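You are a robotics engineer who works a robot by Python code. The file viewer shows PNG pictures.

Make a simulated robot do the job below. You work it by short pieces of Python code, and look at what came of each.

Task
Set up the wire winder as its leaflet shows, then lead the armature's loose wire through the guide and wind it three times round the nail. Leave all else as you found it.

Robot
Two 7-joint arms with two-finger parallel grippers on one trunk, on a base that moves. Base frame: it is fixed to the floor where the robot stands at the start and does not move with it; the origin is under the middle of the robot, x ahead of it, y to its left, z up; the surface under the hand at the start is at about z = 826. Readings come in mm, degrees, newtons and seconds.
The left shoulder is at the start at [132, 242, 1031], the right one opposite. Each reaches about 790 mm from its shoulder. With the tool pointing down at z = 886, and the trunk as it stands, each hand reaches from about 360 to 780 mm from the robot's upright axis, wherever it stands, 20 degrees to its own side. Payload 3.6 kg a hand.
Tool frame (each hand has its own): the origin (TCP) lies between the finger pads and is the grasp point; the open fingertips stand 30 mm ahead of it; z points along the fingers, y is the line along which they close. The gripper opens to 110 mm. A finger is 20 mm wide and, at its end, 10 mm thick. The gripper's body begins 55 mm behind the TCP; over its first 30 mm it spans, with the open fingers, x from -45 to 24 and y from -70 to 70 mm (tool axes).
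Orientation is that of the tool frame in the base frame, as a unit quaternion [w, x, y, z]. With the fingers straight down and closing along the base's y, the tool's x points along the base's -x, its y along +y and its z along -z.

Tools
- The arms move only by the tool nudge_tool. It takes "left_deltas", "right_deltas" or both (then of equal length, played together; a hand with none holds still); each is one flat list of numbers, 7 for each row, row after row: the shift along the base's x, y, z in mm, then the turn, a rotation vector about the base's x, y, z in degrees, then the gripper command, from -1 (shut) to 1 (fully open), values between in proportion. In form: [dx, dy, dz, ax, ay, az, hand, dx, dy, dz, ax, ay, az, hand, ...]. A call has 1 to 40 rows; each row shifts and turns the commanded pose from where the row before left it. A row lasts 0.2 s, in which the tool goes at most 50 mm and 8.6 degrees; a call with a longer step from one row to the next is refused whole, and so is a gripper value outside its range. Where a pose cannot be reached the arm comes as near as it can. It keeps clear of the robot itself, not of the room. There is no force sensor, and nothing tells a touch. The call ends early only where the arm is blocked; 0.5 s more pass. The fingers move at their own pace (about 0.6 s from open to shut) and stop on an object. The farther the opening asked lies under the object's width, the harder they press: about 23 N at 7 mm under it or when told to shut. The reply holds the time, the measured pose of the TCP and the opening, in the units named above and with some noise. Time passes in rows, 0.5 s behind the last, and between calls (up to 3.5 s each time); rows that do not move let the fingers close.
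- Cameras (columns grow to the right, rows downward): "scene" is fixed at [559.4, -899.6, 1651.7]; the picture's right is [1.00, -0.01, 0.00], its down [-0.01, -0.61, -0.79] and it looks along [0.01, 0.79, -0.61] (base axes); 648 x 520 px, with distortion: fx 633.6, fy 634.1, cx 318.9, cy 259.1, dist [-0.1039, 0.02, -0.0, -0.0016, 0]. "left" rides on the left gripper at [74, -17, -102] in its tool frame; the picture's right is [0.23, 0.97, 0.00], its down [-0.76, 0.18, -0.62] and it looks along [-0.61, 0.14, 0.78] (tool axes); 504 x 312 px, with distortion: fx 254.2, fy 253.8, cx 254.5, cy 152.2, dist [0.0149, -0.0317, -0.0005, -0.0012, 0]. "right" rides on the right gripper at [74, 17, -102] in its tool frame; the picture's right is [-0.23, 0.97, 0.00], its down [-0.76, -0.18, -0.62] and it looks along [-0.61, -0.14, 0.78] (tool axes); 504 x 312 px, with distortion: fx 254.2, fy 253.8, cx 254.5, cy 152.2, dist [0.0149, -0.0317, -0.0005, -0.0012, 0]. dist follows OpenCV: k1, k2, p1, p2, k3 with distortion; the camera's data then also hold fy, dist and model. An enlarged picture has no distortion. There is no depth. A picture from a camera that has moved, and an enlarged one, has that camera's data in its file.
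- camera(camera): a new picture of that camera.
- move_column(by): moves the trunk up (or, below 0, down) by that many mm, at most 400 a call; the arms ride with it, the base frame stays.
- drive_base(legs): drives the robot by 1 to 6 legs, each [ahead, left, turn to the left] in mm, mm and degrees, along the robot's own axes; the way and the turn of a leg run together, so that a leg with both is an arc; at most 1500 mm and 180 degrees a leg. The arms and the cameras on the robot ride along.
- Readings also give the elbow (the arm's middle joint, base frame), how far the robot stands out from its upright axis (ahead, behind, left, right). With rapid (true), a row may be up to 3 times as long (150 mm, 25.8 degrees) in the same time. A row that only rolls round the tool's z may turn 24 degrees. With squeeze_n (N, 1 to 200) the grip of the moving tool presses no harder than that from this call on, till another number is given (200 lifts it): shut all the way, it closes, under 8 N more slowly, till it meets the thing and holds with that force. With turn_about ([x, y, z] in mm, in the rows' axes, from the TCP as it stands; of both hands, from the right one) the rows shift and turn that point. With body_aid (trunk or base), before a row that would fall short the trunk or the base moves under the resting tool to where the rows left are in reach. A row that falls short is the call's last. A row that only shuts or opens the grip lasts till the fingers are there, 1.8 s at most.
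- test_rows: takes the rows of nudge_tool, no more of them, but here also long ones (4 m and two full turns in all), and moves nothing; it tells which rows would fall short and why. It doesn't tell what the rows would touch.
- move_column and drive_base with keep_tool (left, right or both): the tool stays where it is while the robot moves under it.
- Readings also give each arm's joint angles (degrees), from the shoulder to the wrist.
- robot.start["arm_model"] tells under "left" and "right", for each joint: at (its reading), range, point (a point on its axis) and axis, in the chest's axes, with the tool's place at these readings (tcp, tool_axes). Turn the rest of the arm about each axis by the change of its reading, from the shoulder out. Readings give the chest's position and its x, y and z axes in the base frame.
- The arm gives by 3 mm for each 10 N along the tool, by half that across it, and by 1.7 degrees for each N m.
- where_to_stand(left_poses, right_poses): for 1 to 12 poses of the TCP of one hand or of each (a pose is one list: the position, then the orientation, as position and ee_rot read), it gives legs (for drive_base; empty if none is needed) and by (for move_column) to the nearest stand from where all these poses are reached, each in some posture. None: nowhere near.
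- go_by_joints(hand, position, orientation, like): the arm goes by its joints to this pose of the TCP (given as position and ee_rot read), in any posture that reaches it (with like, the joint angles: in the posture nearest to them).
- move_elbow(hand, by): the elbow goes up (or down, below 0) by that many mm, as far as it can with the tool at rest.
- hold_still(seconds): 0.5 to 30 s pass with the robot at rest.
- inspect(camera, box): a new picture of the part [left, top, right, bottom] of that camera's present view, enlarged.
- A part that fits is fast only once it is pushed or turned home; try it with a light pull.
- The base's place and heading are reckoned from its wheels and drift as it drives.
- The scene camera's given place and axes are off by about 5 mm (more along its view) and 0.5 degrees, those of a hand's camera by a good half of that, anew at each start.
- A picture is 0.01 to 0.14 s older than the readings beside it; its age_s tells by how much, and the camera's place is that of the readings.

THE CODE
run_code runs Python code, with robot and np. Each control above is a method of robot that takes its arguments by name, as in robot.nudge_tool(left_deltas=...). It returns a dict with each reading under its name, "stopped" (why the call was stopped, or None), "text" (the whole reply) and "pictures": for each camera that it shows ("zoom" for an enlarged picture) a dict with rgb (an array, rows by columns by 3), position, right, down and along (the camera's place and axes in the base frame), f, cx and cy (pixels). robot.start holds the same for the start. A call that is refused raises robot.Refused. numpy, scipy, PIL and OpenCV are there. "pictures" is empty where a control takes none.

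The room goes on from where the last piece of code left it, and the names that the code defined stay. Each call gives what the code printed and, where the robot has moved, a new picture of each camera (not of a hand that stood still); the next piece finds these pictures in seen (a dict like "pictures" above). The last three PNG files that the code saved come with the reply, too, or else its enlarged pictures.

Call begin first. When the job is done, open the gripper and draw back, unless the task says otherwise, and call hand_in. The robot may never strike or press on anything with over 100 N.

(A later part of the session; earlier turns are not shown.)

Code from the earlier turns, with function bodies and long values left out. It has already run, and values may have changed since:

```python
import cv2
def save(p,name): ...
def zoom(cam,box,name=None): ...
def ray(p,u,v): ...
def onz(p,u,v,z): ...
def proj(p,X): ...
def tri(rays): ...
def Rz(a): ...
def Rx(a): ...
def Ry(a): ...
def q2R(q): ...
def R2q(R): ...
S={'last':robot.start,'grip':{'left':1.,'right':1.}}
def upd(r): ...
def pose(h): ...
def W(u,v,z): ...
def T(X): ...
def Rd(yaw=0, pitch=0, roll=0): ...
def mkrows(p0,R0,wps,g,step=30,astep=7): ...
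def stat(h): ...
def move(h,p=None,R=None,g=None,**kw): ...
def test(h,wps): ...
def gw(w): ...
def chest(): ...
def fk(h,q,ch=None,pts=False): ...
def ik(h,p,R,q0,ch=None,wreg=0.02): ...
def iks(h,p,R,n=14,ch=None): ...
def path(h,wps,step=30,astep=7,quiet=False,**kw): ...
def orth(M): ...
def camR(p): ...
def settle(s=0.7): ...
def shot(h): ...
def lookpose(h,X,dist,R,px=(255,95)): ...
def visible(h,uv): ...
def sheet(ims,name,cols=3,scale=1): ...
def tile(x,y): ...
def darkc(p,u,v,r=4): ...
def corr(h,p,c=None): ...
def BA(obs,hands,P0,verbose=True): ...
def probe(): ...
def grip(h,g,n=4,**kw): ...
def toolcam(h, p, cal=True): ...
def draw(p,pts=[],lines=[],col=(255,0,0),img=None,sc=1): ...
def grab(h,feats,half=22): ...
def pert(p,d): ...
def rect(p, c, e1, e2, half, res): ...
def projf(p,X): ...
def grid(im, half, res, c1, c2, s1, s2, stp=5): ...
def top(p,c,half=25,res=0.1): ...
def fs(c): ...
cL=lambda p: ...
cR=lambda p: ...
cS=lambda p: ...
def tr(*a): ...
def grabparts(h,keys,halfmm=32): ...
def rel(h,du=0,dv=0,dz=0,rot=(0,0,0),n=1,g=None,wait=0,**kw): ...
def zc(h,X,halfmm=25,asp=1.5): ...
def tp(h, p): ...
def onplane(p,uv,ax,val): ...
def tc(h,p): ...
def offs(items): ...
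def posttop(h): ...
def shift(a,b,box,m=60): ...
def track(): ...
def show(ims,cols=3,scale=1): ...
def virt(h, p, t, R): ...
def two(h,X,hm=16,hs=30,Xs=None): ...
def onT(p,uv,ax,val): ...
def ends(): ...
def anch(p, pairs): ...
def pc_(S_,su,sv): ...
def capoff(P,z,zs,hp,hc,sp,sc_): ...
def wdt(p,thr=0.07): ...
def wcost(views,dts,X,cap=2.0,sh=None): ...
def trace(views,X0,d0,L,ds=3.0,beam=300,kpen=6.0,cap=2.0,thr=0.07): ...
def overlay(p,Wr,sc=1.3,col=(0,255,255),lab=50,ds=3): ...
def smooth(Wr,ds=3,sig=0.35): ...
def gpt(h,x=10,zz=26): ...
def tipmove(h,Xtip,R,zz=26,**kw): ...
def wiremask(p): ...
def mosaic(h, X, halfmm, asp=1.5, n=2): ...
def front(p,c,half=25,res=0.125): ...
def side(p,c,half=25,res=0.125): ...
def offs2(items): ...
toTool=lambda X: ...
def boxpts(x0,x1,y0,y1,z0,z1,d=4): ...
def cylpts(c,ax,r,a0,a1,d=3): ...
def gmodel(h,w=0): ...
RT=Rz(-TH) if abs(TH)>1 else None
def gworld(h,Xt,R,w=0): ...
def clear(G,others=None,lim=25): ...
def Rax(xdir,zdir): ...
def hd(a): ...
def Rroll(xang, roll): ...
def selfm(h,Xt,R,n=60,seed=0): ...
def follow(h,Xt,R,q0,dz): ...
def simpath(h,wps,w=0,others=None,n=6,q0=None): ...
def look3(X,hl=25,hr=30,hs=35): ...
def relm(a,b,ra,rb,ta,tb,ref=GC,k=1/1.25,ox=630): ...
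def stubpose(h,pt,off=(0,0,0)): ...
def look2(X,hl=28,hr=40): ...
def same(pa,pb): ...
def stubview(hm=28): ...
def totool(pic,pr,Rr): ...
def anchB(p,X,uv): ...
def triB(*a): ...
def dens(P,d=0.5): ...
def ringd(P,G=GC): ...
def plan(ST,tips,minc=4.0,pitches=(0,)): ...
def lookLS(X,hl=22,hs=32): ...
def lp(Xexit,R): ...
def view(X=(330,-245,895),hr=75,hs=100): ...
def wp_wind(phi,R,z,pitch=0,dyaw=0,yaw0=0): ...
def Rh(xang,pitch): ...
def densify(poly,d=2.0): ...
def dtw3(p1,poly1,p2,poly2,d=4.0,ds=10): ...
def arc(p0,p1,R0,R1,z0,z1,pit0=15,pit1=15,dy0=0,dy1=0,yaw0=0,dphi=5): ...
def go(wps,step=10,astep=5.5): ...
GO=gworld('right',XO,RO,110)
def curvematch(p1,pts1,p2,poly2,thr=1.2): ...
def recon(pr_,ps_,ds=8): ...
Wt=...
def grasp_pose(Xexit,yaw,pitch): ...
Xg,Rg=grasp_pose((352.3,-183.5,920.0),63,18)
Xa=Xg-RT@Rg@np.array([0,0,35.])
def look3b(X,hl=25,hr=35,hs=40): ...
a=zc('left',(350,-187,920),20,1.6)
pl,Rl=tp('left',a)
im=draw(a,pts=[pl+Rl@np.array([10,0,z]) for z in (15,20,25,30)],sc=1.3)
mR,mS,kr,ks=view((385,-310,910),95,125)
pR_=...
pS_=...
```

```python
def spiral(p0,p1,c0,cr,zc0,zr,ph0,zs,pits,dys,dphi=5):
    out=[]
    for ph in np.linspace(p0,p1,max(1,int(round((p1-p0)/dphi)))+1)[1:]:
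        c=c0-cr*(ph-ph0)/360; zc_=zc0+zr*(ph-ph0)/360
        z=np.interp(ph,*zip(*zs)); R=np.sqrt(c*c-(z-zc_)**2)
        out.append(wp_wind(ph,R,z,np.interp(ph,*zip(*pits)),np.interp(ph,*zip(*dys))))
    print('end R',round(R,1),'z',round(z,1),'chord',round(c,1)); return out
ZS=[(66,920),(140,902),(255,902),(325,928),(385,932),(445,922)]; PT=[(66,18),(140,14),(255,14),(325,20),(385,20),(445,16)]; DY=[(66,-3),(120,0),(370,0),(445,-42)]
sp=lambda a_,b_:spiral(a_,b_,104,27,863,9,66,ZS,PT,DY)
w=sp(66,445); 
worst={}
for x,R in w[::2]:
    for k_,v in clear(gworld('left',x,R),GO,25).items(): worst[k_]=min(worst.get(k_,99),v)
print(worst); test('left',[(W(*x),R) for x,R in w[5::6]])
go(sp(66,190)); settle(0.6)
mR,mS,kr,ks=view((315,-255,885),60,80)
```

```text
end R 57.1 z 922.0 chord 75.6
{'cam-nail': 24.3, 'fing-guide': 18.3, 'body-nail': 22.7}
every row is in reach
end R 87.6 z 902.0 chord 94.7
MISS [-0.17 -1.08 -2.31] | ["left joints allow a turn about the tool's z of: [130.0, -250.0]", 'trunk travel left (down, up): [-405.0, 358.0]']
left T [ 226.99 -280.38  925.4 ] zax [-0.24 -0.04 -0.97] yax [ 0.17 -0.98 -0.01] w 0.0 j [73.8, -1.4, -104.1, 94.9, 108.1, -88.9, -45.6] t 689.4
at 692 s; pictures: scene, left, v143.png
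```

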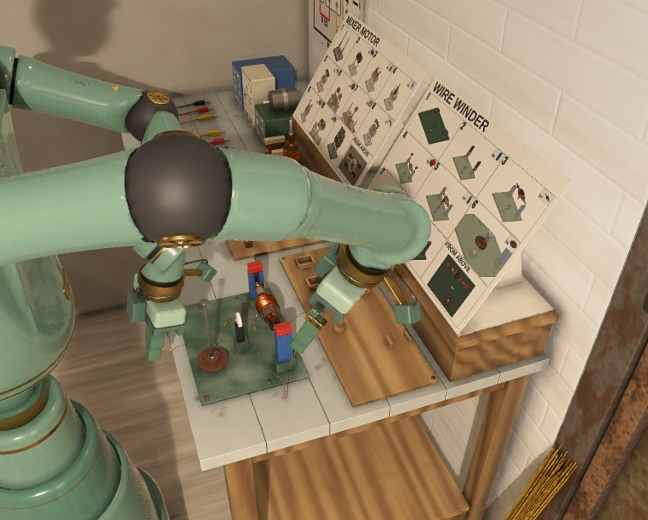

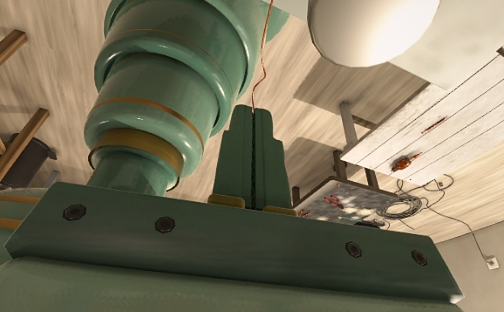

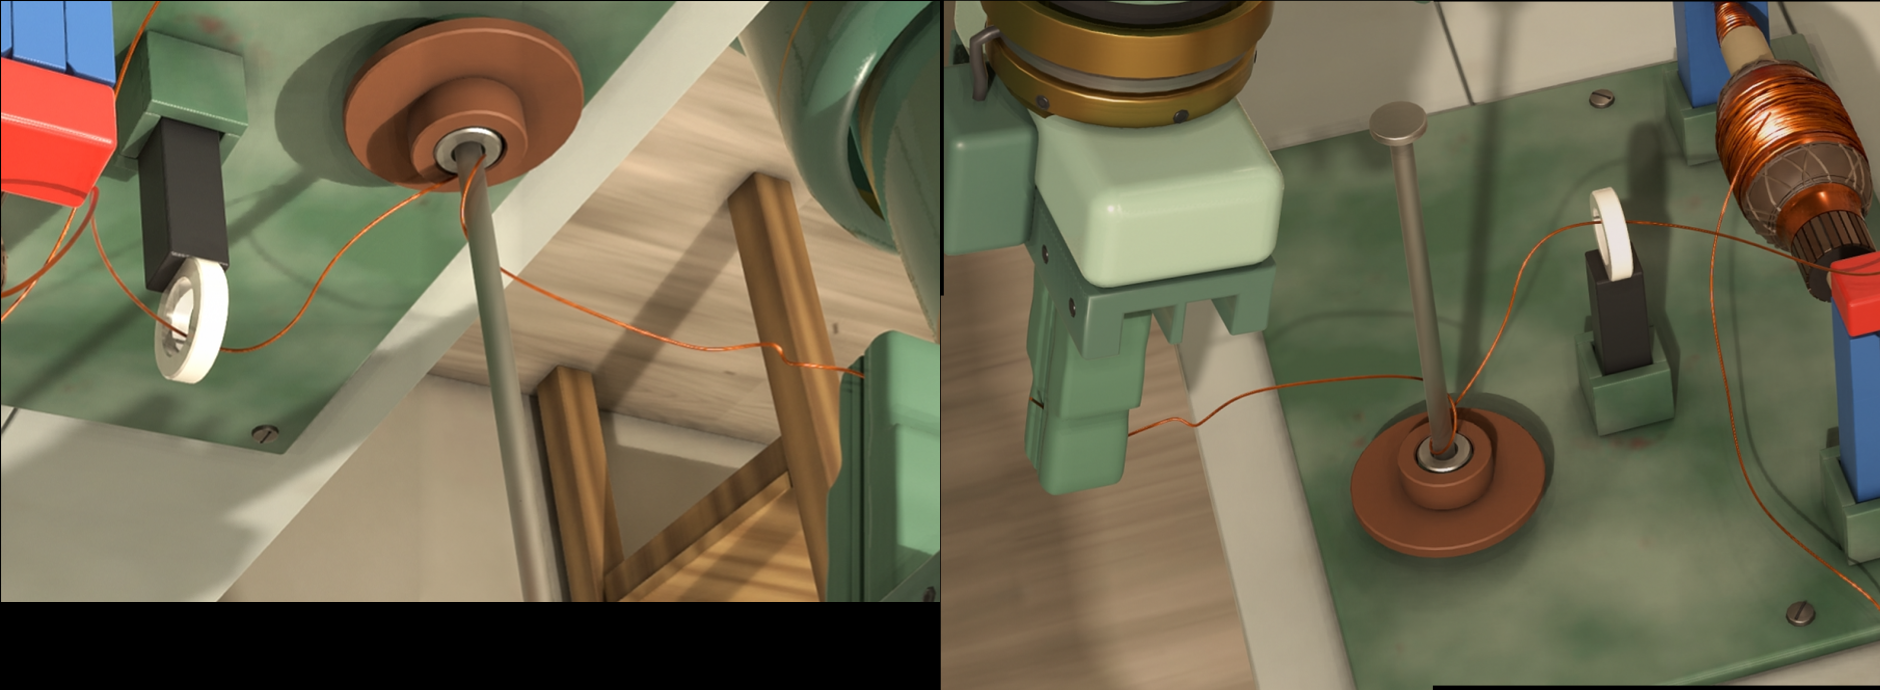

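```python
print(onT(mS,((1397-941)*ks,121*ks),2,972).round(1),onT(mS,((1444-941)*ks,451*ks),2,850).round(1))
ZS=[(190,902),(255,902),(325,918),(385,922),(445,918)]; PT=[(190,14),(255,14),(325,18),(385,18),(445,15)]
sp=lambda a_,b_:spiral(a_,b_,90.5,27,878,12,190,ZS,PT,DY)
w=sp(190,445); worst={}
for x,R in w[::2]:
    for k_,v in clear(gworld('left',x,R),GO,25).items(): worst[k_]=min(worst.get(k_,99),v)
print(worst)
go(sp(190,330)); settle(0.6)
mR,mS,kr,ks=view((340,-265,890),60,70)
```

```text
[ 317.2 -262.   972. ] [ 317.2 -261.4  850. ]
end R 64.0 z 918.0 chord 71.4
{'fing-post2': 16.1, 'fing-arm': 23.5, 'fing-guide': 9.0, 'body-nail': 19.7}
end R 71.6 z 918.3 chord 80.0
left T [ 382.04 -299.5   945.4 ] zax [ 0.27 -0.15 -0.95] yax [0.49 0.87 0.  ] w 0.0 j [80.9, -1.9, -106.0, 86.3, 82.6, -79.0, 90.8] t 701.2
at 703 s; pictures: scene, left, v144.png
```

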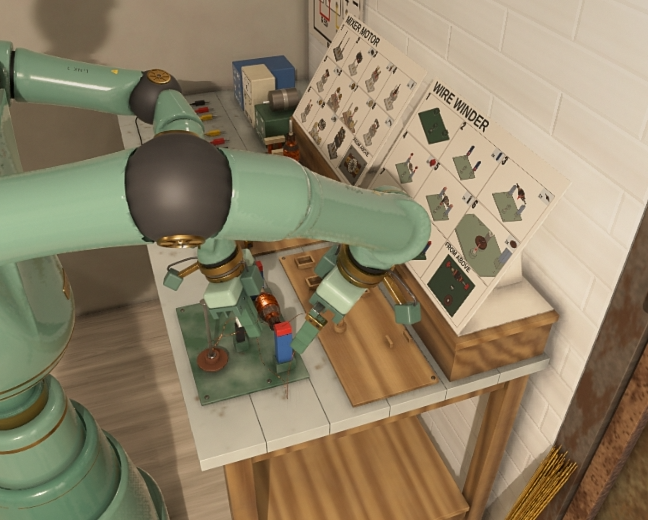

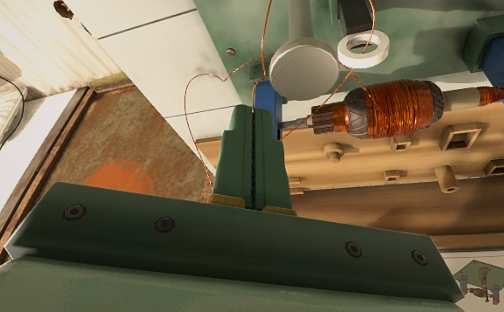

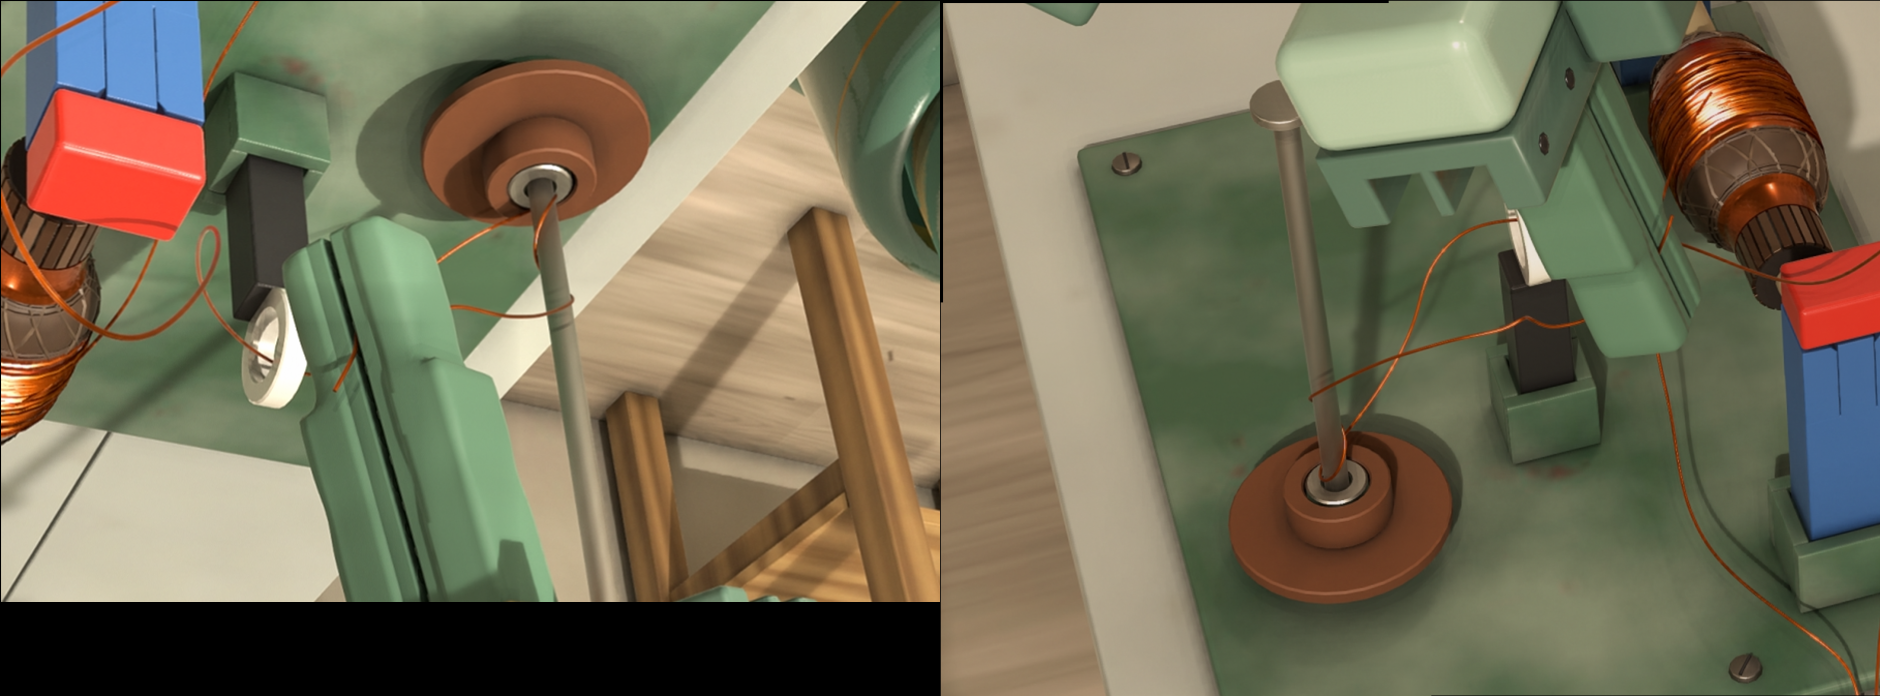

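```python
ZS=[(330,918),(350,924),(400,924),(450,918)]; PT=[(325,18),(385,18),(450,18)]; DY=[(330,0),(370,0),(450,-47)]
sp=lambda a_,b_:spiral(a_,b_,80,27,881,12,330,ZS,PT,DY)
go(sp(330,450)); settle(0.6)
mR,mS,kr,ks=view((335,-245,890),55,70)
```

```text
end R 62.9 z 918.0 chord 71.0
MISS [-0.55 -0.58  2.08] | ["left joints allow a turn about the tool's z of: [350.0, 0.0]", 'trunk travel left (down, up): [-405.0, 358.0]']
left T [ 318.28 -199.69  946.  ] zax [ 0.23  0.21 -0.95] yax [-0.68  0.74 -0.  ] w 0.0 j [114.6, -20.2, -140.9, 102.7, 107.8, -55.3, 172.1] t 712.6
at 713 s; pictures: scene, left, v145.png
```

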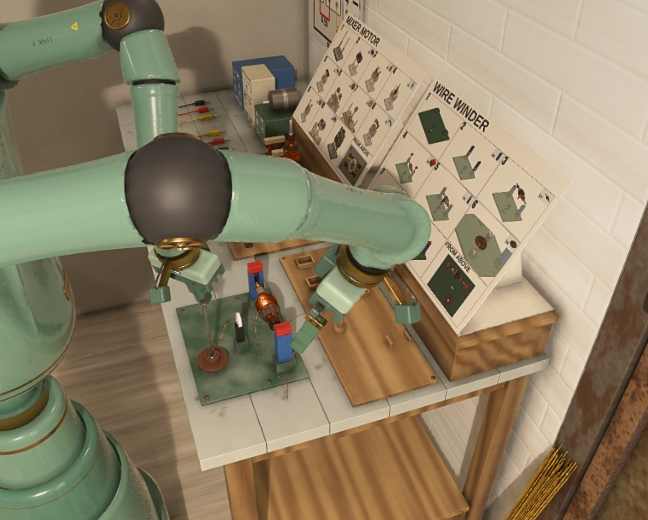

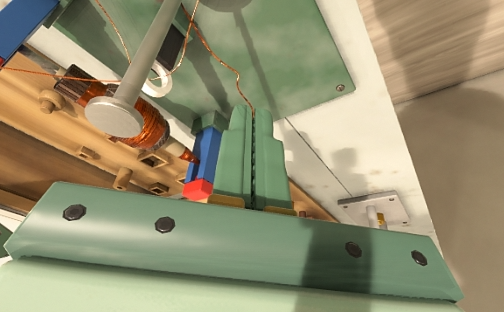

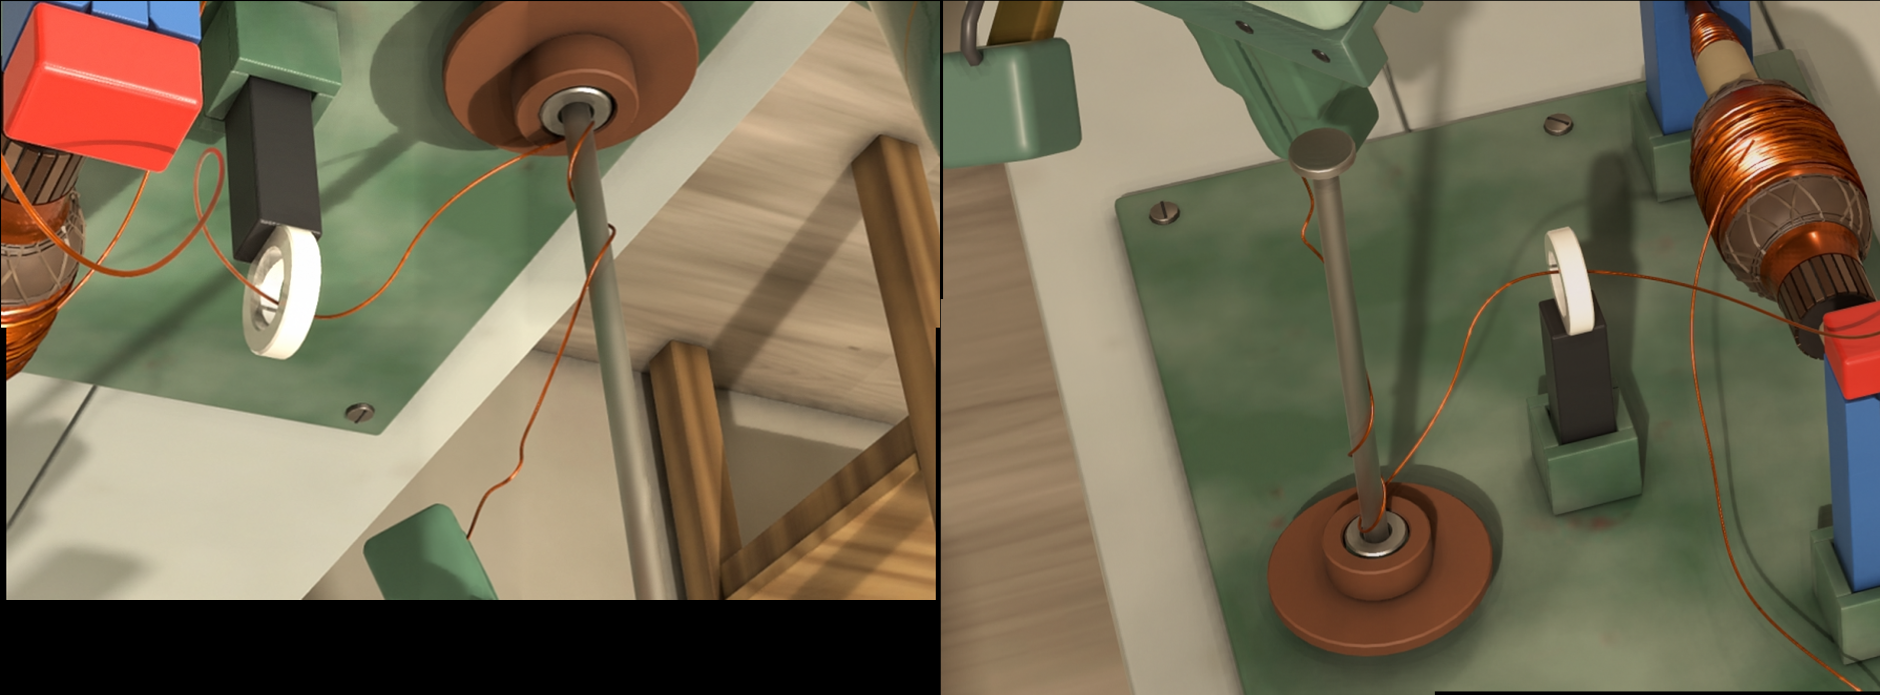

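```python
grip('left',gw(12),3); grip('left',gw(44),5); settle(1.0)
a=shot('left')
pl,Rl=pose('left'); X0=T(pl)
path('left',[(W(*(X0+np.array([2,1,12]))),Rl)],step=3); settle(0.5)
b=zc('right',(325,-225,905),45,1.6)
path('left',[(W(*(X0+np.array([8,5,40]))),Rd(400-360,10)),(W(335,-190,1015),Rd(385-360,0))],step=6,astep=3); settle(1.5)
mR,mS,kr,ks=view((330,-235,900),55,70)
```

```text
left T [ 320.82 -198.43  958.2 ] zax [ 0.23  0.21 -0.95] yax [-0.68  0.73  0.  ] w 44.3 j [114.2, -17.7, -138.9, 103.2, 107.8, -58.3, 172.0] t 718.1
left T [ 336.32 -189.43 1014.  ] zax [ 0. -0. -1.] yax [-0.42  0.91 -0.  ] w 44.3 j [111.3, 5.3, -124.9, 105.7, 117.3, -63.4, 134.2] t 721.8
at 723 s; pictures: scene, left, v146.png
```

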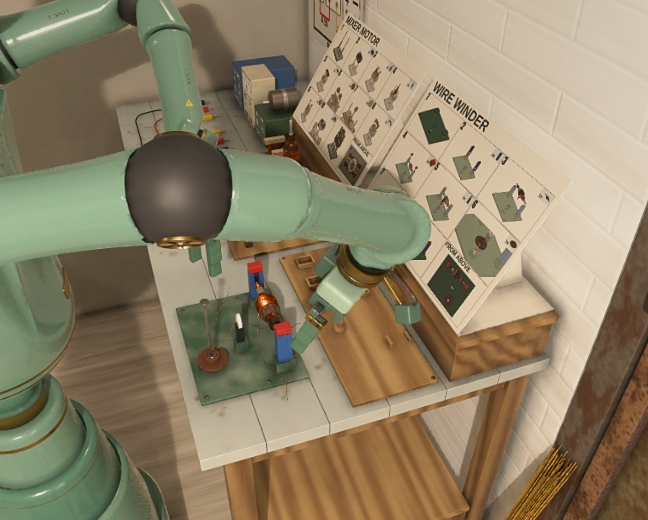

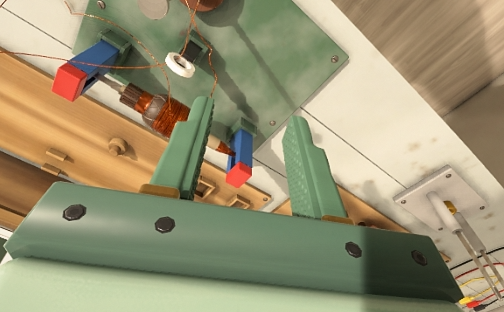

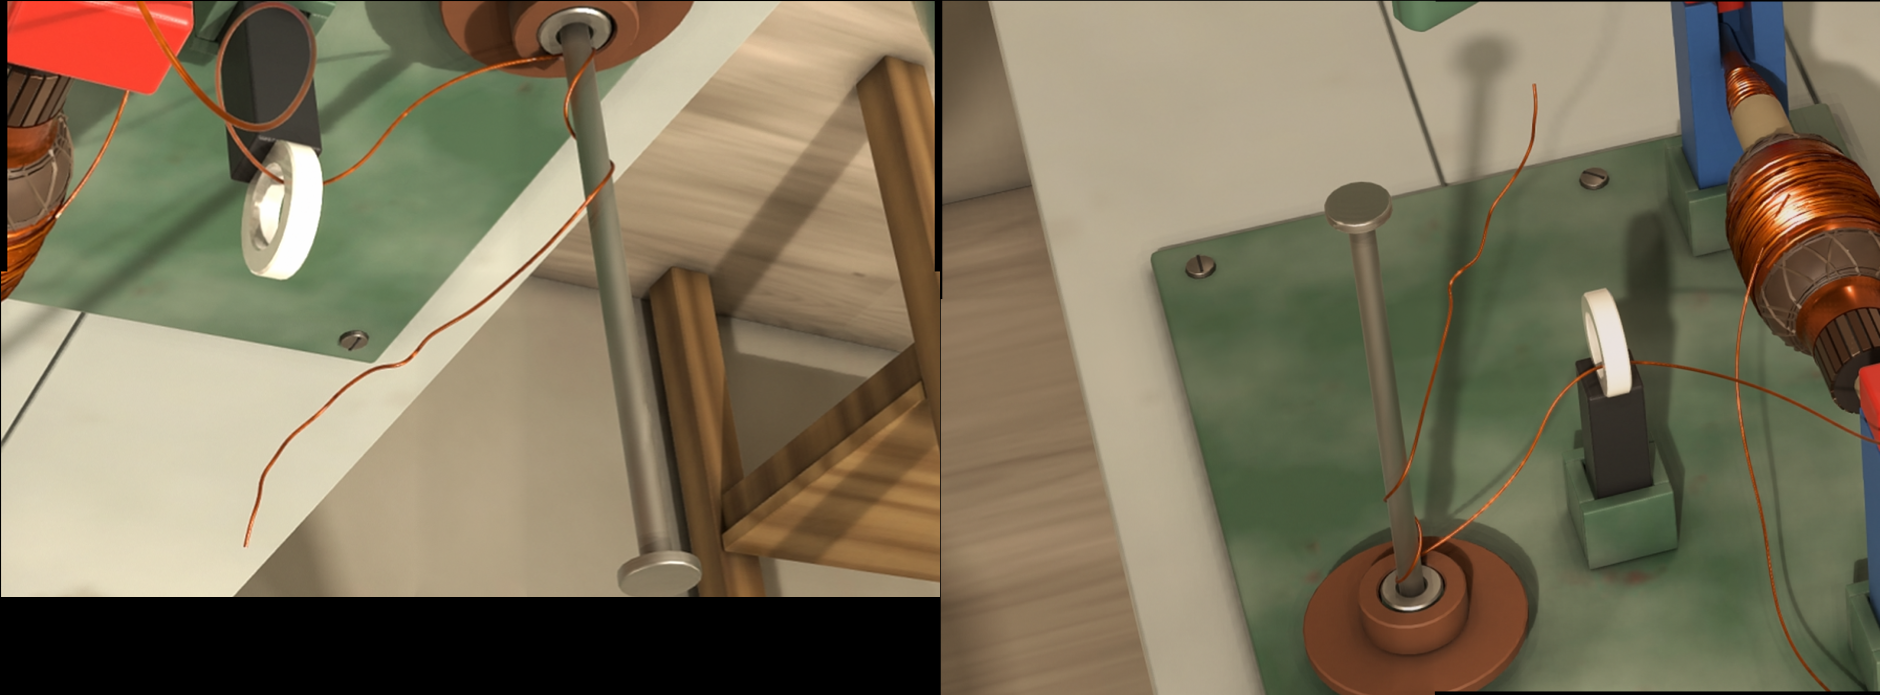

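```python
Wt=recon([(613,165),(600,190),(575,217),(540,251),(500,286),(465,313),(432,335),(412,358),(398,365),(378,369),(358,381),(330,405),(295,432),(273,460),(261,485),(255,515),(246,546)],
 [(1386,500),(1397,486),(1410,462),(1422,420),(1435,372),(1446,330),(1451,300),(1452,283),(1462,271),(1476,259),(1485,235),(1492,208),(1508,182),(1525,158),(1534,128),(1534,84)],ds=7)
```

```text
err 0.12 0.88
0 [ 314.  -265.5  884.1] R 4 phi -147 head -14 slope 58
7 [ 317.6 -266.4  890. ] R 3 phi -83 head 11 slope 55
14 [ 321.6 -264.   895. ] R 4 phi -8 head 47 slope 38
21 [ 324.8 -258.7  898.3] R 9 phi 32 head 59 slope 26
28 [ 328.  -253.2  901.2] R 15 phi 44 head 60 slope 23
35 [ 331.2 -247.6  903.7] R 21 phi 49 head 61 slope 20
42 [ 334.4 -241.7  905.9] R 28 phi 52 head 64 slope 12
49 [ 337.2 -235.4  906.5] R 34 phi 55 head 68 slope 10
56 [ 339.4 -229.   908.2] R 41 phi 57 head 64 slope 17
63 [ 342.9 -223.8  910.5] R 47 phi 57 head 44 slope 17
70 [ 348.6 -220.2  912. ] R 53 phi 54 head 46 slope 17
77 [ 351.8 -214.6  914.4] R 60 phi 55 head 60 slope 19
84 [ 355.2 -208.9  916.6] R 66 phi 55 head 43 slope 31
91 [ 359.9 -207.   921.1] R 71 phi 53 head 10 slope 50
98 [ 363.8 -207.4  926.9] R 73 phi 50 head 2 slope 61
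105 [ 366.6 -206.7  933.2] R 75 phi 49 head 23 slope 71
112 [ 367.9 -205.6  940. ] R 77 phi 49 head 62 slope 68
119 [ 368.7 -202.6  944.4] R 80 phi 50 head 76 slope 55
at 723 s; pictures: none, as the robot has not moved
```

```python
Xtop=np.array([355,-190,1020.])
path('left',[(W(*Xtop),Rd(y-360,0),gw(30)) for y in (380,300,220,150,100,76)],step=15,astep=8)
EX=np.array([10,0,25.])
Xg,Rg=grasp_pose((359.0,-209.0,918.8),62,16)
print([(RT@Rg).T.dot(p-Xg).round(1).tolist() for p in Wt[10:]])
Xa=Xg-RT@Rg@np.array([0,0,38.])
simpath('left',[(Xa,Rg),(Xg,Rg)],28,GO)
test('left',[(W(*Xa),Rg),(W(*Xg),Rg)])
```

```text
left T [ 353.93 -189.79 1020.7 ] zax [ 0.  0. -1.] yax [-0.97  0.24 -0.  ] w 30.2 j [77.1, 14.9, -86.0, 102.2, 111.4, -114.0, -159.8] t 733.6
[[26.1, 3.9, 27.4], [19.2, 3.7, 26.9], [12.2, 3.4, 26.7], [7.2, 0.2, 23.4], [4.2, -3.5, 18.3], [0.6, -5.6, 12.7], [-2.7, -6.3, 6.6], [-6.8, -5.5, 3.2]]
[ 355. -216.  982.] [  73.    2.  -91.   92.  108. -129. -162.] 0.0 el [ 304.   26. 1181.] wr [ 331. -262. 1165.]
[ 360. -207.  946.] [  68.    3.  -91.   89.  100. -125. -168.] 0.0 el [ 294.   32. 1156.] wr [ 336. -253. 1128.]
{'fing-guide': 14.7}
every row is in reach
at 734 s; pictures: scene, left
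```

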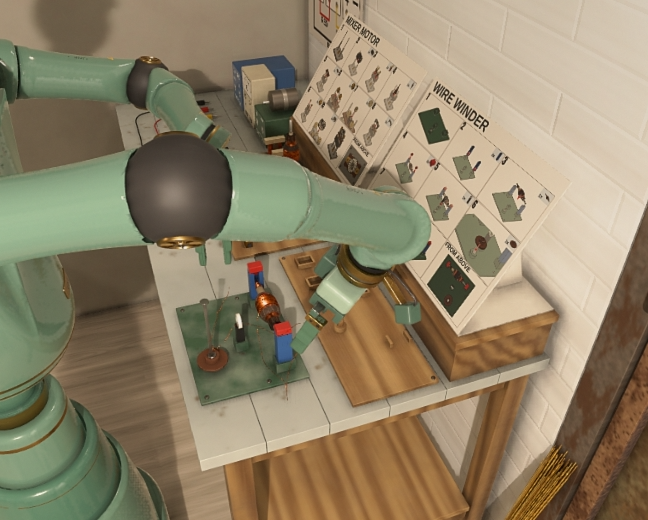

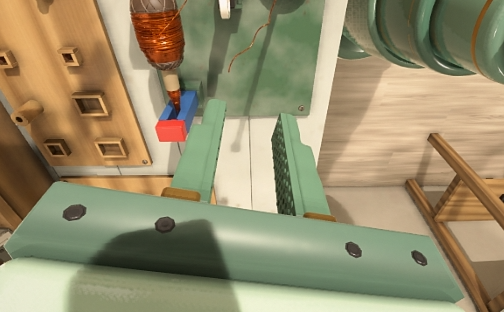

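```python
Xg,Rg=grasp_pose((358.3,-209.8,917.8),63,17)
Xa=Xg-RT@Rg@np.array([0,0,38.])
path('left',[(W(*Xa),Rg)],step=10,astep=4)
path('left',[(W(*Xg),Rg,gw(26))],step=5); settle(0.7)
a,b,c=look3b((358,-210,922))
```

```text
left T [ 353.86 -219.33  981.1 ] zax [ 0.13  0.26 -0.96] yax [-0.89  0.45 -0.  ] w 30.2 j [78.1, 0.7, -96.6, 90.7, 109.3, -122.9, -162.3] t 735.2
MISS [ 1.24  2.34 -0.53] | ["left joints allow a turn about the tool's z of: [10.0, -350.0]", 'trunk travel left (down, up): [-405.0, 358.0]']
left T [ 360.57 -205.45  944.1 ] zax [ 0.13  0.26 -0.96] yax [-0.89  0.45 -0.  ] w 26.3 j [72.3, 2.6, -96.2, 88.6, 101.8, -121.1, -166.4] t 737.2
at 738 s; pictures: scene, left, v147.png
```

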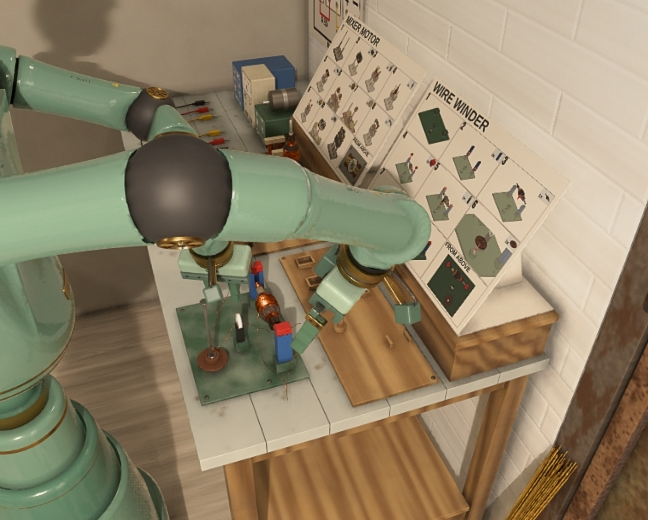

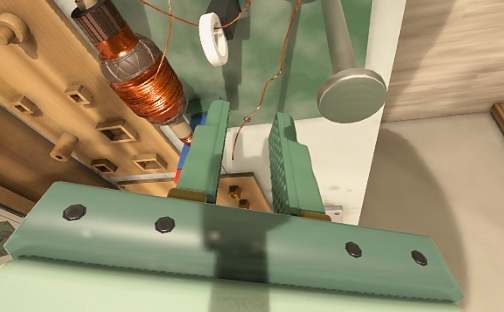

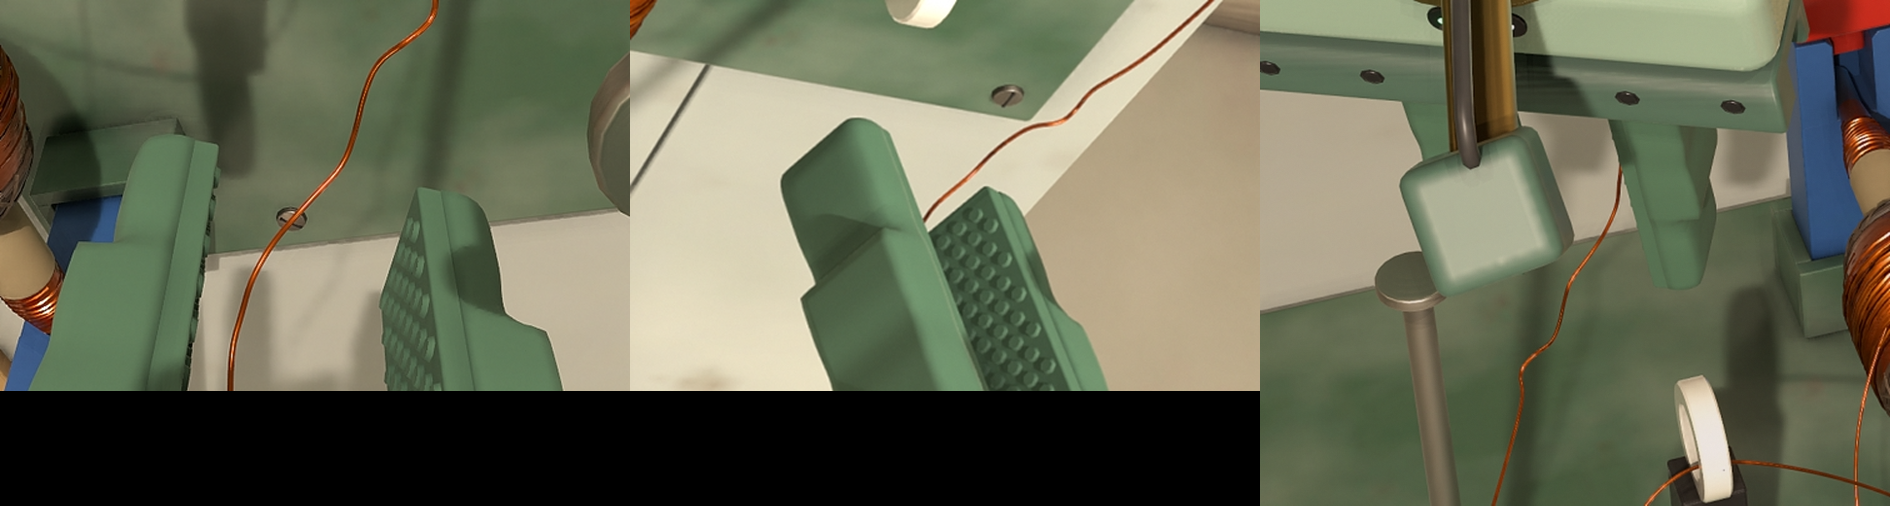

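```python
grip('left',gw(8),4); grip('left',-1,4); settle(0.7)
a=zc('left',(355,-213,918),20,1.6); pl,Rl=tp('left',a)
im=draw(a,pts=[pl+Rl@np.array([10,0,z]) for z in (15,20,25,30)],sc=1.3); show([im],1)
w0=arc(53,90,67.5,68.5,918,916,17,15,10,0)
ZS=[(90,916),(160,906),(260,907),(330,917),(350,919),(410,919),(450,916)]; PT=[(90,15),(160,10),(260,10),(330,12),(450,12)]; DY=[(90,0),(370,0),(450,-47)]
sp=lambda a_,b_:spiral(a_,b_,72.5,26,893,10,90,ZS,PT,DY)
w=w0+sp(90,450); worst={}
for x,R in w[::2]:
    for k_,v in clear(gworld('left',x,R),GO,25).items(): worst[k_]=min(worst.get(k_,99),v)
print(worst)
go(w0+sp(90,185)); settle(0.6)
mR,mS,kr,ks=view((320,-255,895),55,70)
```

```text
end R 44.6 z 916.0 chord 46.5
{'fing-guide': 9.1, 'body-nail': 19.3, 'fing-nail': 17.3}
end R 64.8 z 906.2 chord 65.6
left T [ 246.36 -270.57  932.3 ] zax [-0.17 -0.02 -0.98] yax [ 0.09 -1.    0.  ] w 0.1 j [74.3, -0.1, -102.8, 95.8, 106.2, -92.7, -48.8] t 749.0
at 751 s; pictures: scene, left, v148.png, v149.png
```

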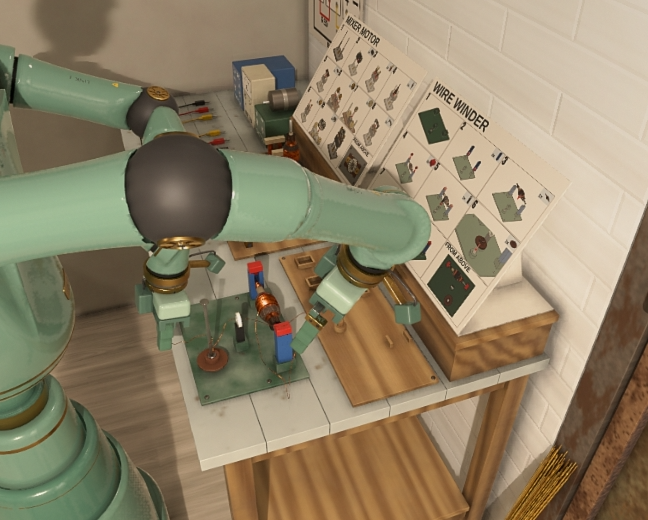

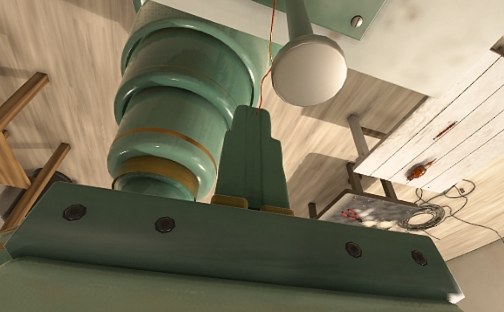

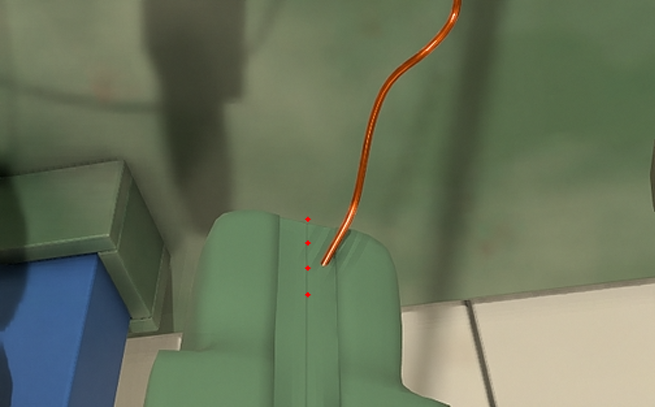

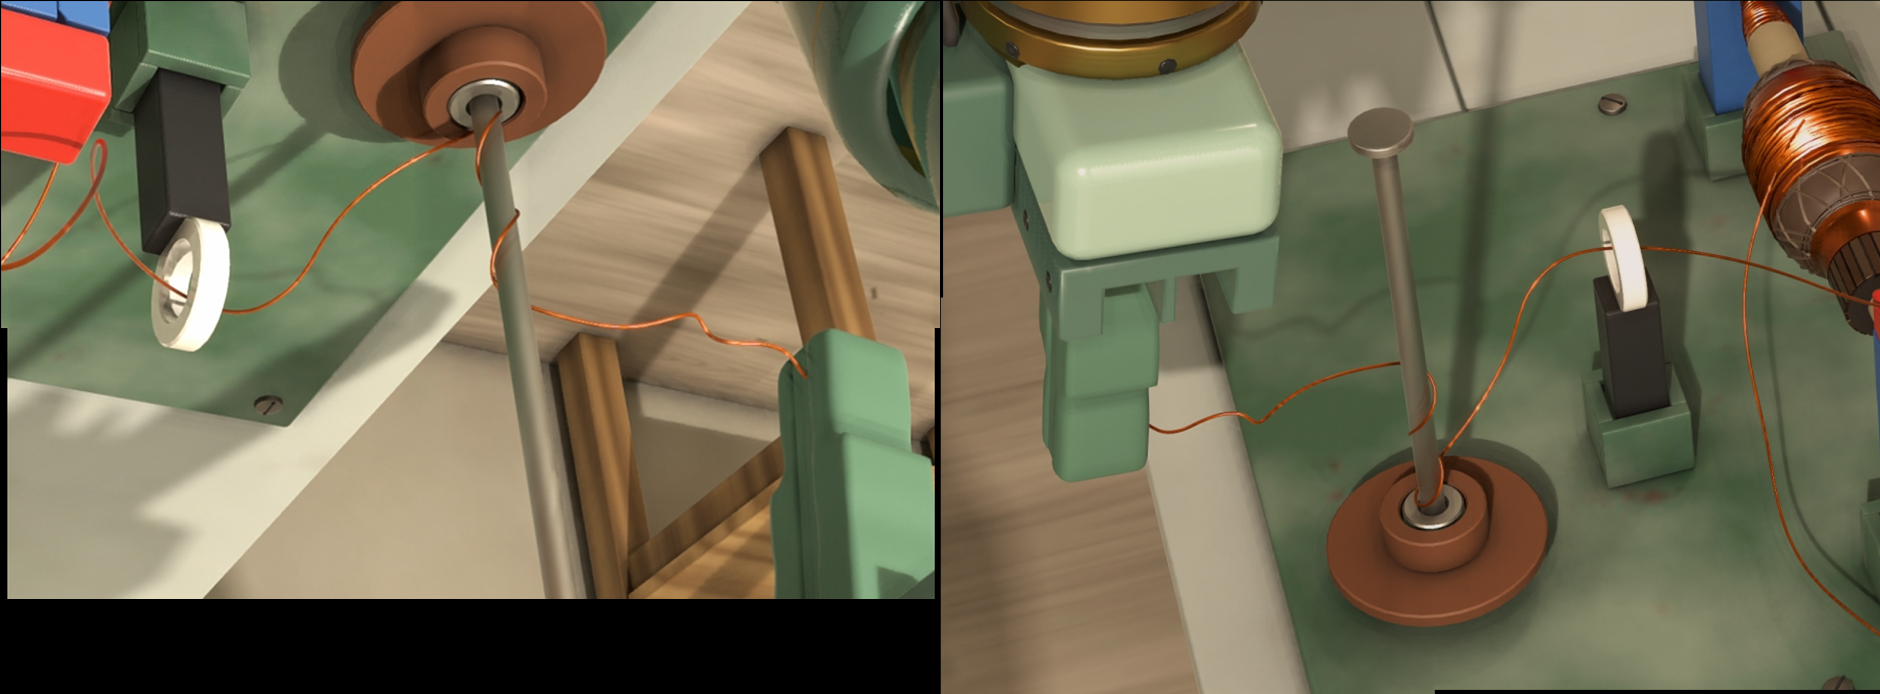

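```python
sp=lambda a_,b_:spiral(a_,b_,73,25,895,9,90,ZS,PT,DY)
go(sp(185,330)); settle(0.6)
mR,mS,kr,ks=view((338,-262,895),55,65)
```

```text
end R 54.0 z 917.0 chord 56.3
left T [ 367.43 -292.76  943.5 ] zax [ 0.18 -0.1  -0.98] yax [0.5  0.87 0.  ] w 0.1 j [81.4, -2.5, -106.2, 85.3, 90.3, -81.3, 88.6] t 761.1
at 764 s; pictures: scene, left, v150.png
```

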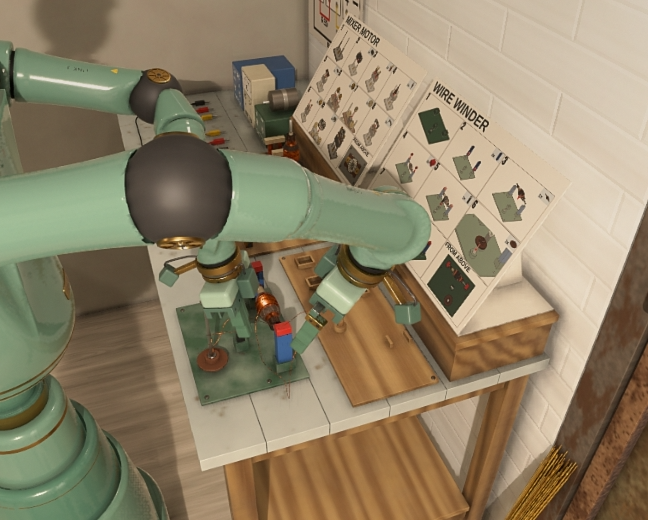

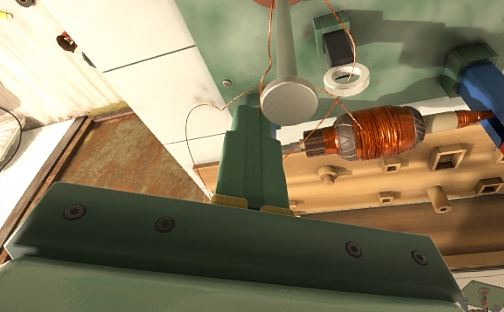

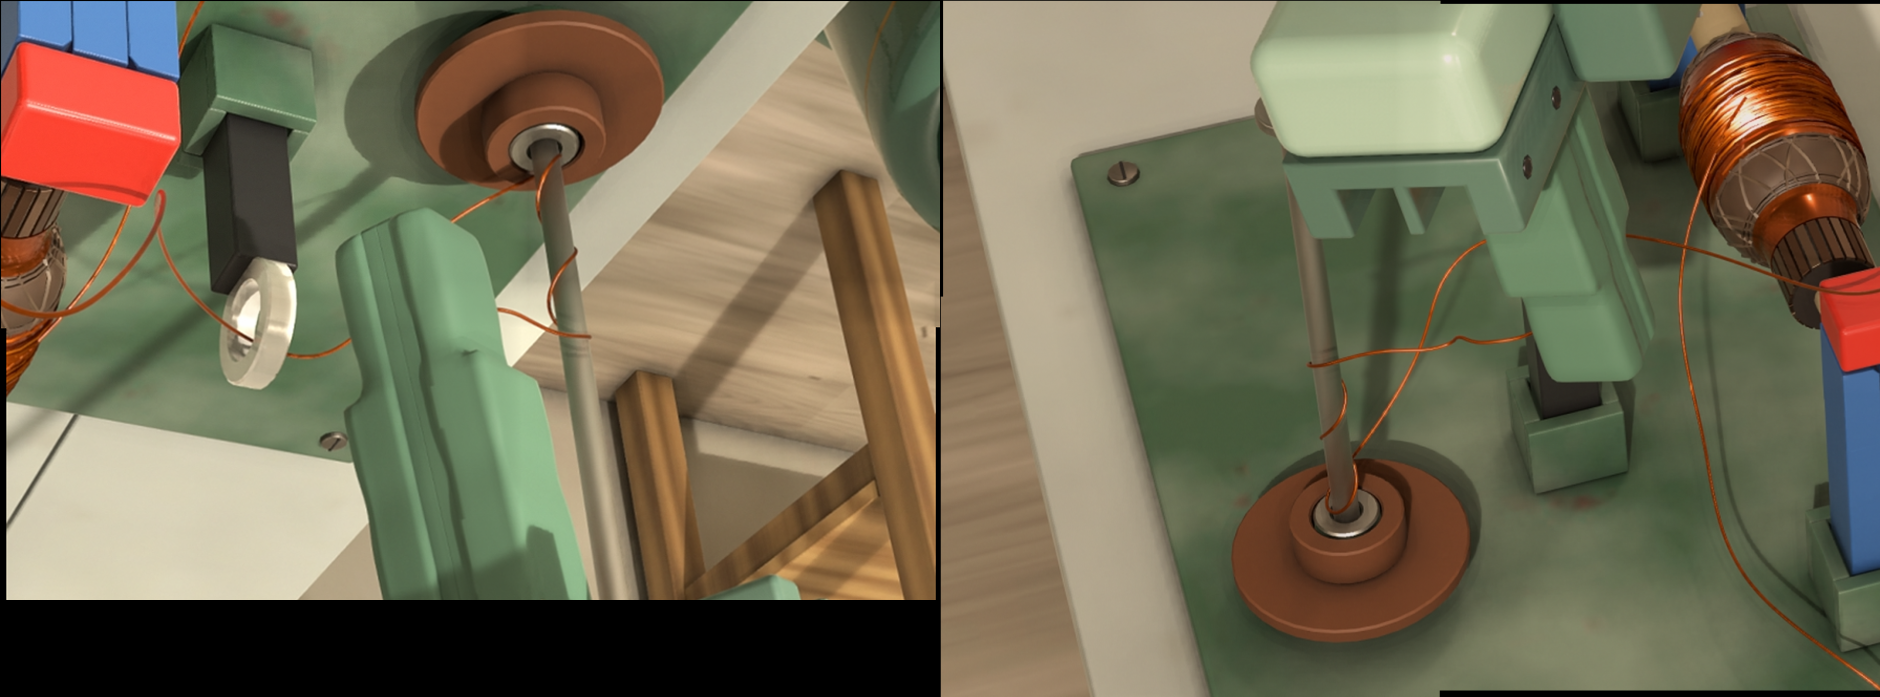

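```python
ZS=[(330,917),(350,920),(410,920),(470,914)]; PT=[(330,12),(470,12)]; DY=[(330,0),(365,0),(470,-66)]
sp=lambda a_,b_:spiral(a_,b_,56.3,25,902,8,330,ZS,PT,DY)
w=sp(330,470); worst={}
for x,R in w:
    for k_,v in clear(gworld('left',x,R),GO,25).items(): worst[k_]=min(worst.get(k_,99),v)
print(worst); test('left',[(W(*x),R) for x,R in w[3::4]])
go(w); settle(0.6)
mR,mS,kr,ks=view((325,-245,900),55,65)
```

```text
end R 45.7 z 914.0 chord 46.6
{'fing-guide': 9.4, 'body-nail': 17.9, 'fing-nail': 19.3}
every row is in reach
MISS [1.67 0.61 1.67] | ["left joints allow a turn about the tool's z of: [350.0, 0.0]", 'trunk travel left (down, up): [-405.0, 358.0]']
left T [ 306.63 -216.65  942.2 ] zax [ 0.16  0.15 -0.98] yax [-0.69  0.72 -0.  ] w 0.1 j [105.9, -15.2, -136.3, 99.7, 105.0, -59.4, 172.0] t 773.3
at 774 s; pictures: scene, left, v151.png
```

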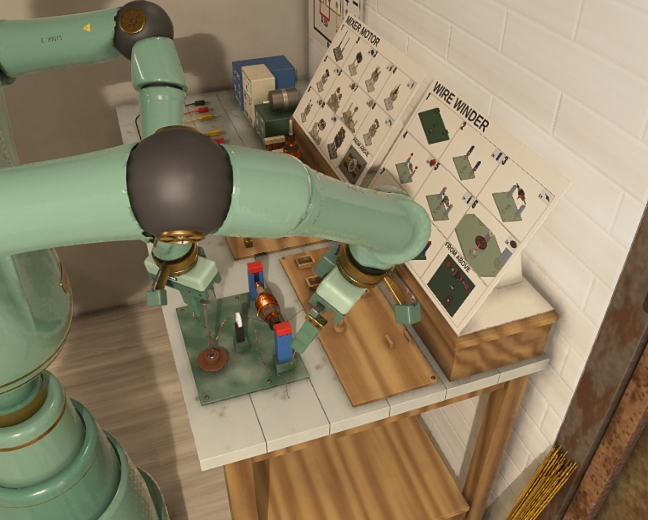

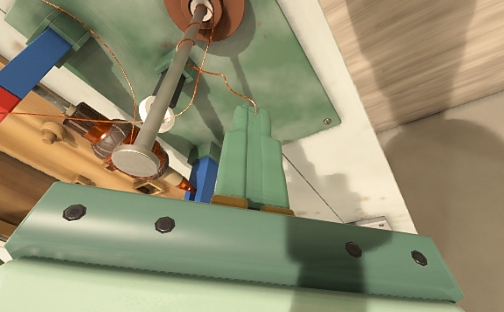

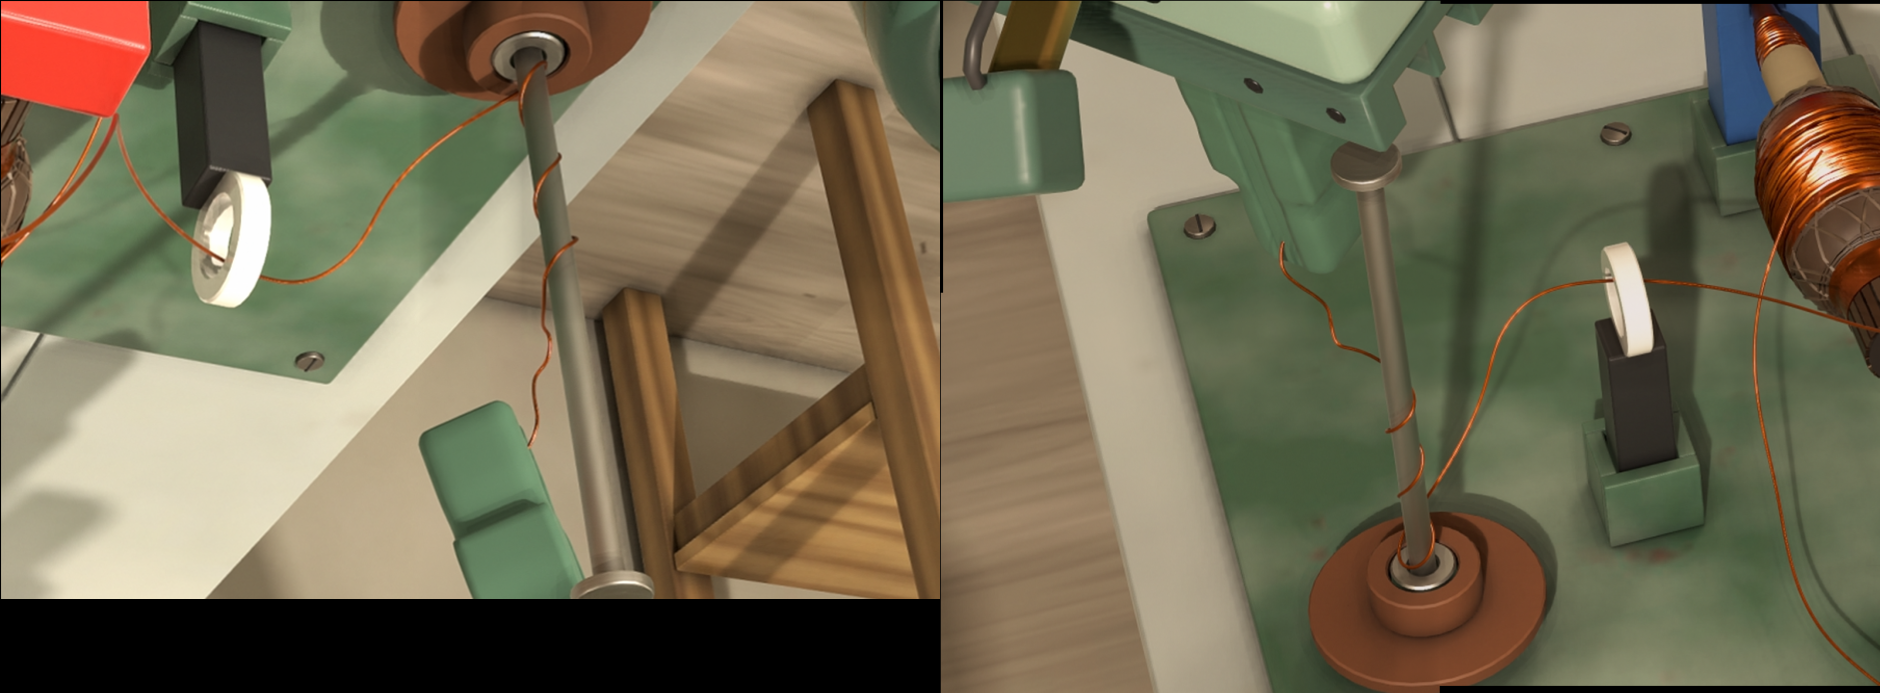

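```python
Xe,Re=w[-1]
w2=[(Xe+np.array([4,6,4]),Re),(Xe+np.array([9,14,12]),Re),(Xe+np.array([14,22,26]),Re),(Xe+np.array([20,28,50]),Rd(400-360,6)),(np.array([335,-190,1015.]),Rd(385-360,0))]
print(clear(gworld('left',Xe,Re,20)),[clear(gworld('left',x,R,30)) for x,R in w2])
grip('left',gw(10),3); grip('left',gw(20),4); settle(0.8)
a=zc('left',(308,-228,915),35,1.6)
path('left',[(W(*w2[0][0]),w2[0][1],gw(24)),(W(*w2[1][0]),w2[1][1],gw(32))],step=3); settle(0.8)
b=zc('left',(315,-228,915),35,1.6); c=zc('right',(320,-235,910),40,1.6)
show([a,b,c],3,1.25)
```

```text
{'fing-nail': 10.2, 'body-nail': 17.9} [{'fing-nail': 11.2, 'body-nail': 21.3}, {'fing-nail': 20.8}, {}, {}, {}]
left T [ 313.71 -203.52  952.7 ] zax [ 0.15  0.14 -0.98] yax [-0.69  0.72  0.  ] w 31.8 j [105.9, -8.7, -132.1, 103.0, 104.4, -65.0, 172.2] t 778.8
at 780 s; pictures: scene, left, v152.png
```

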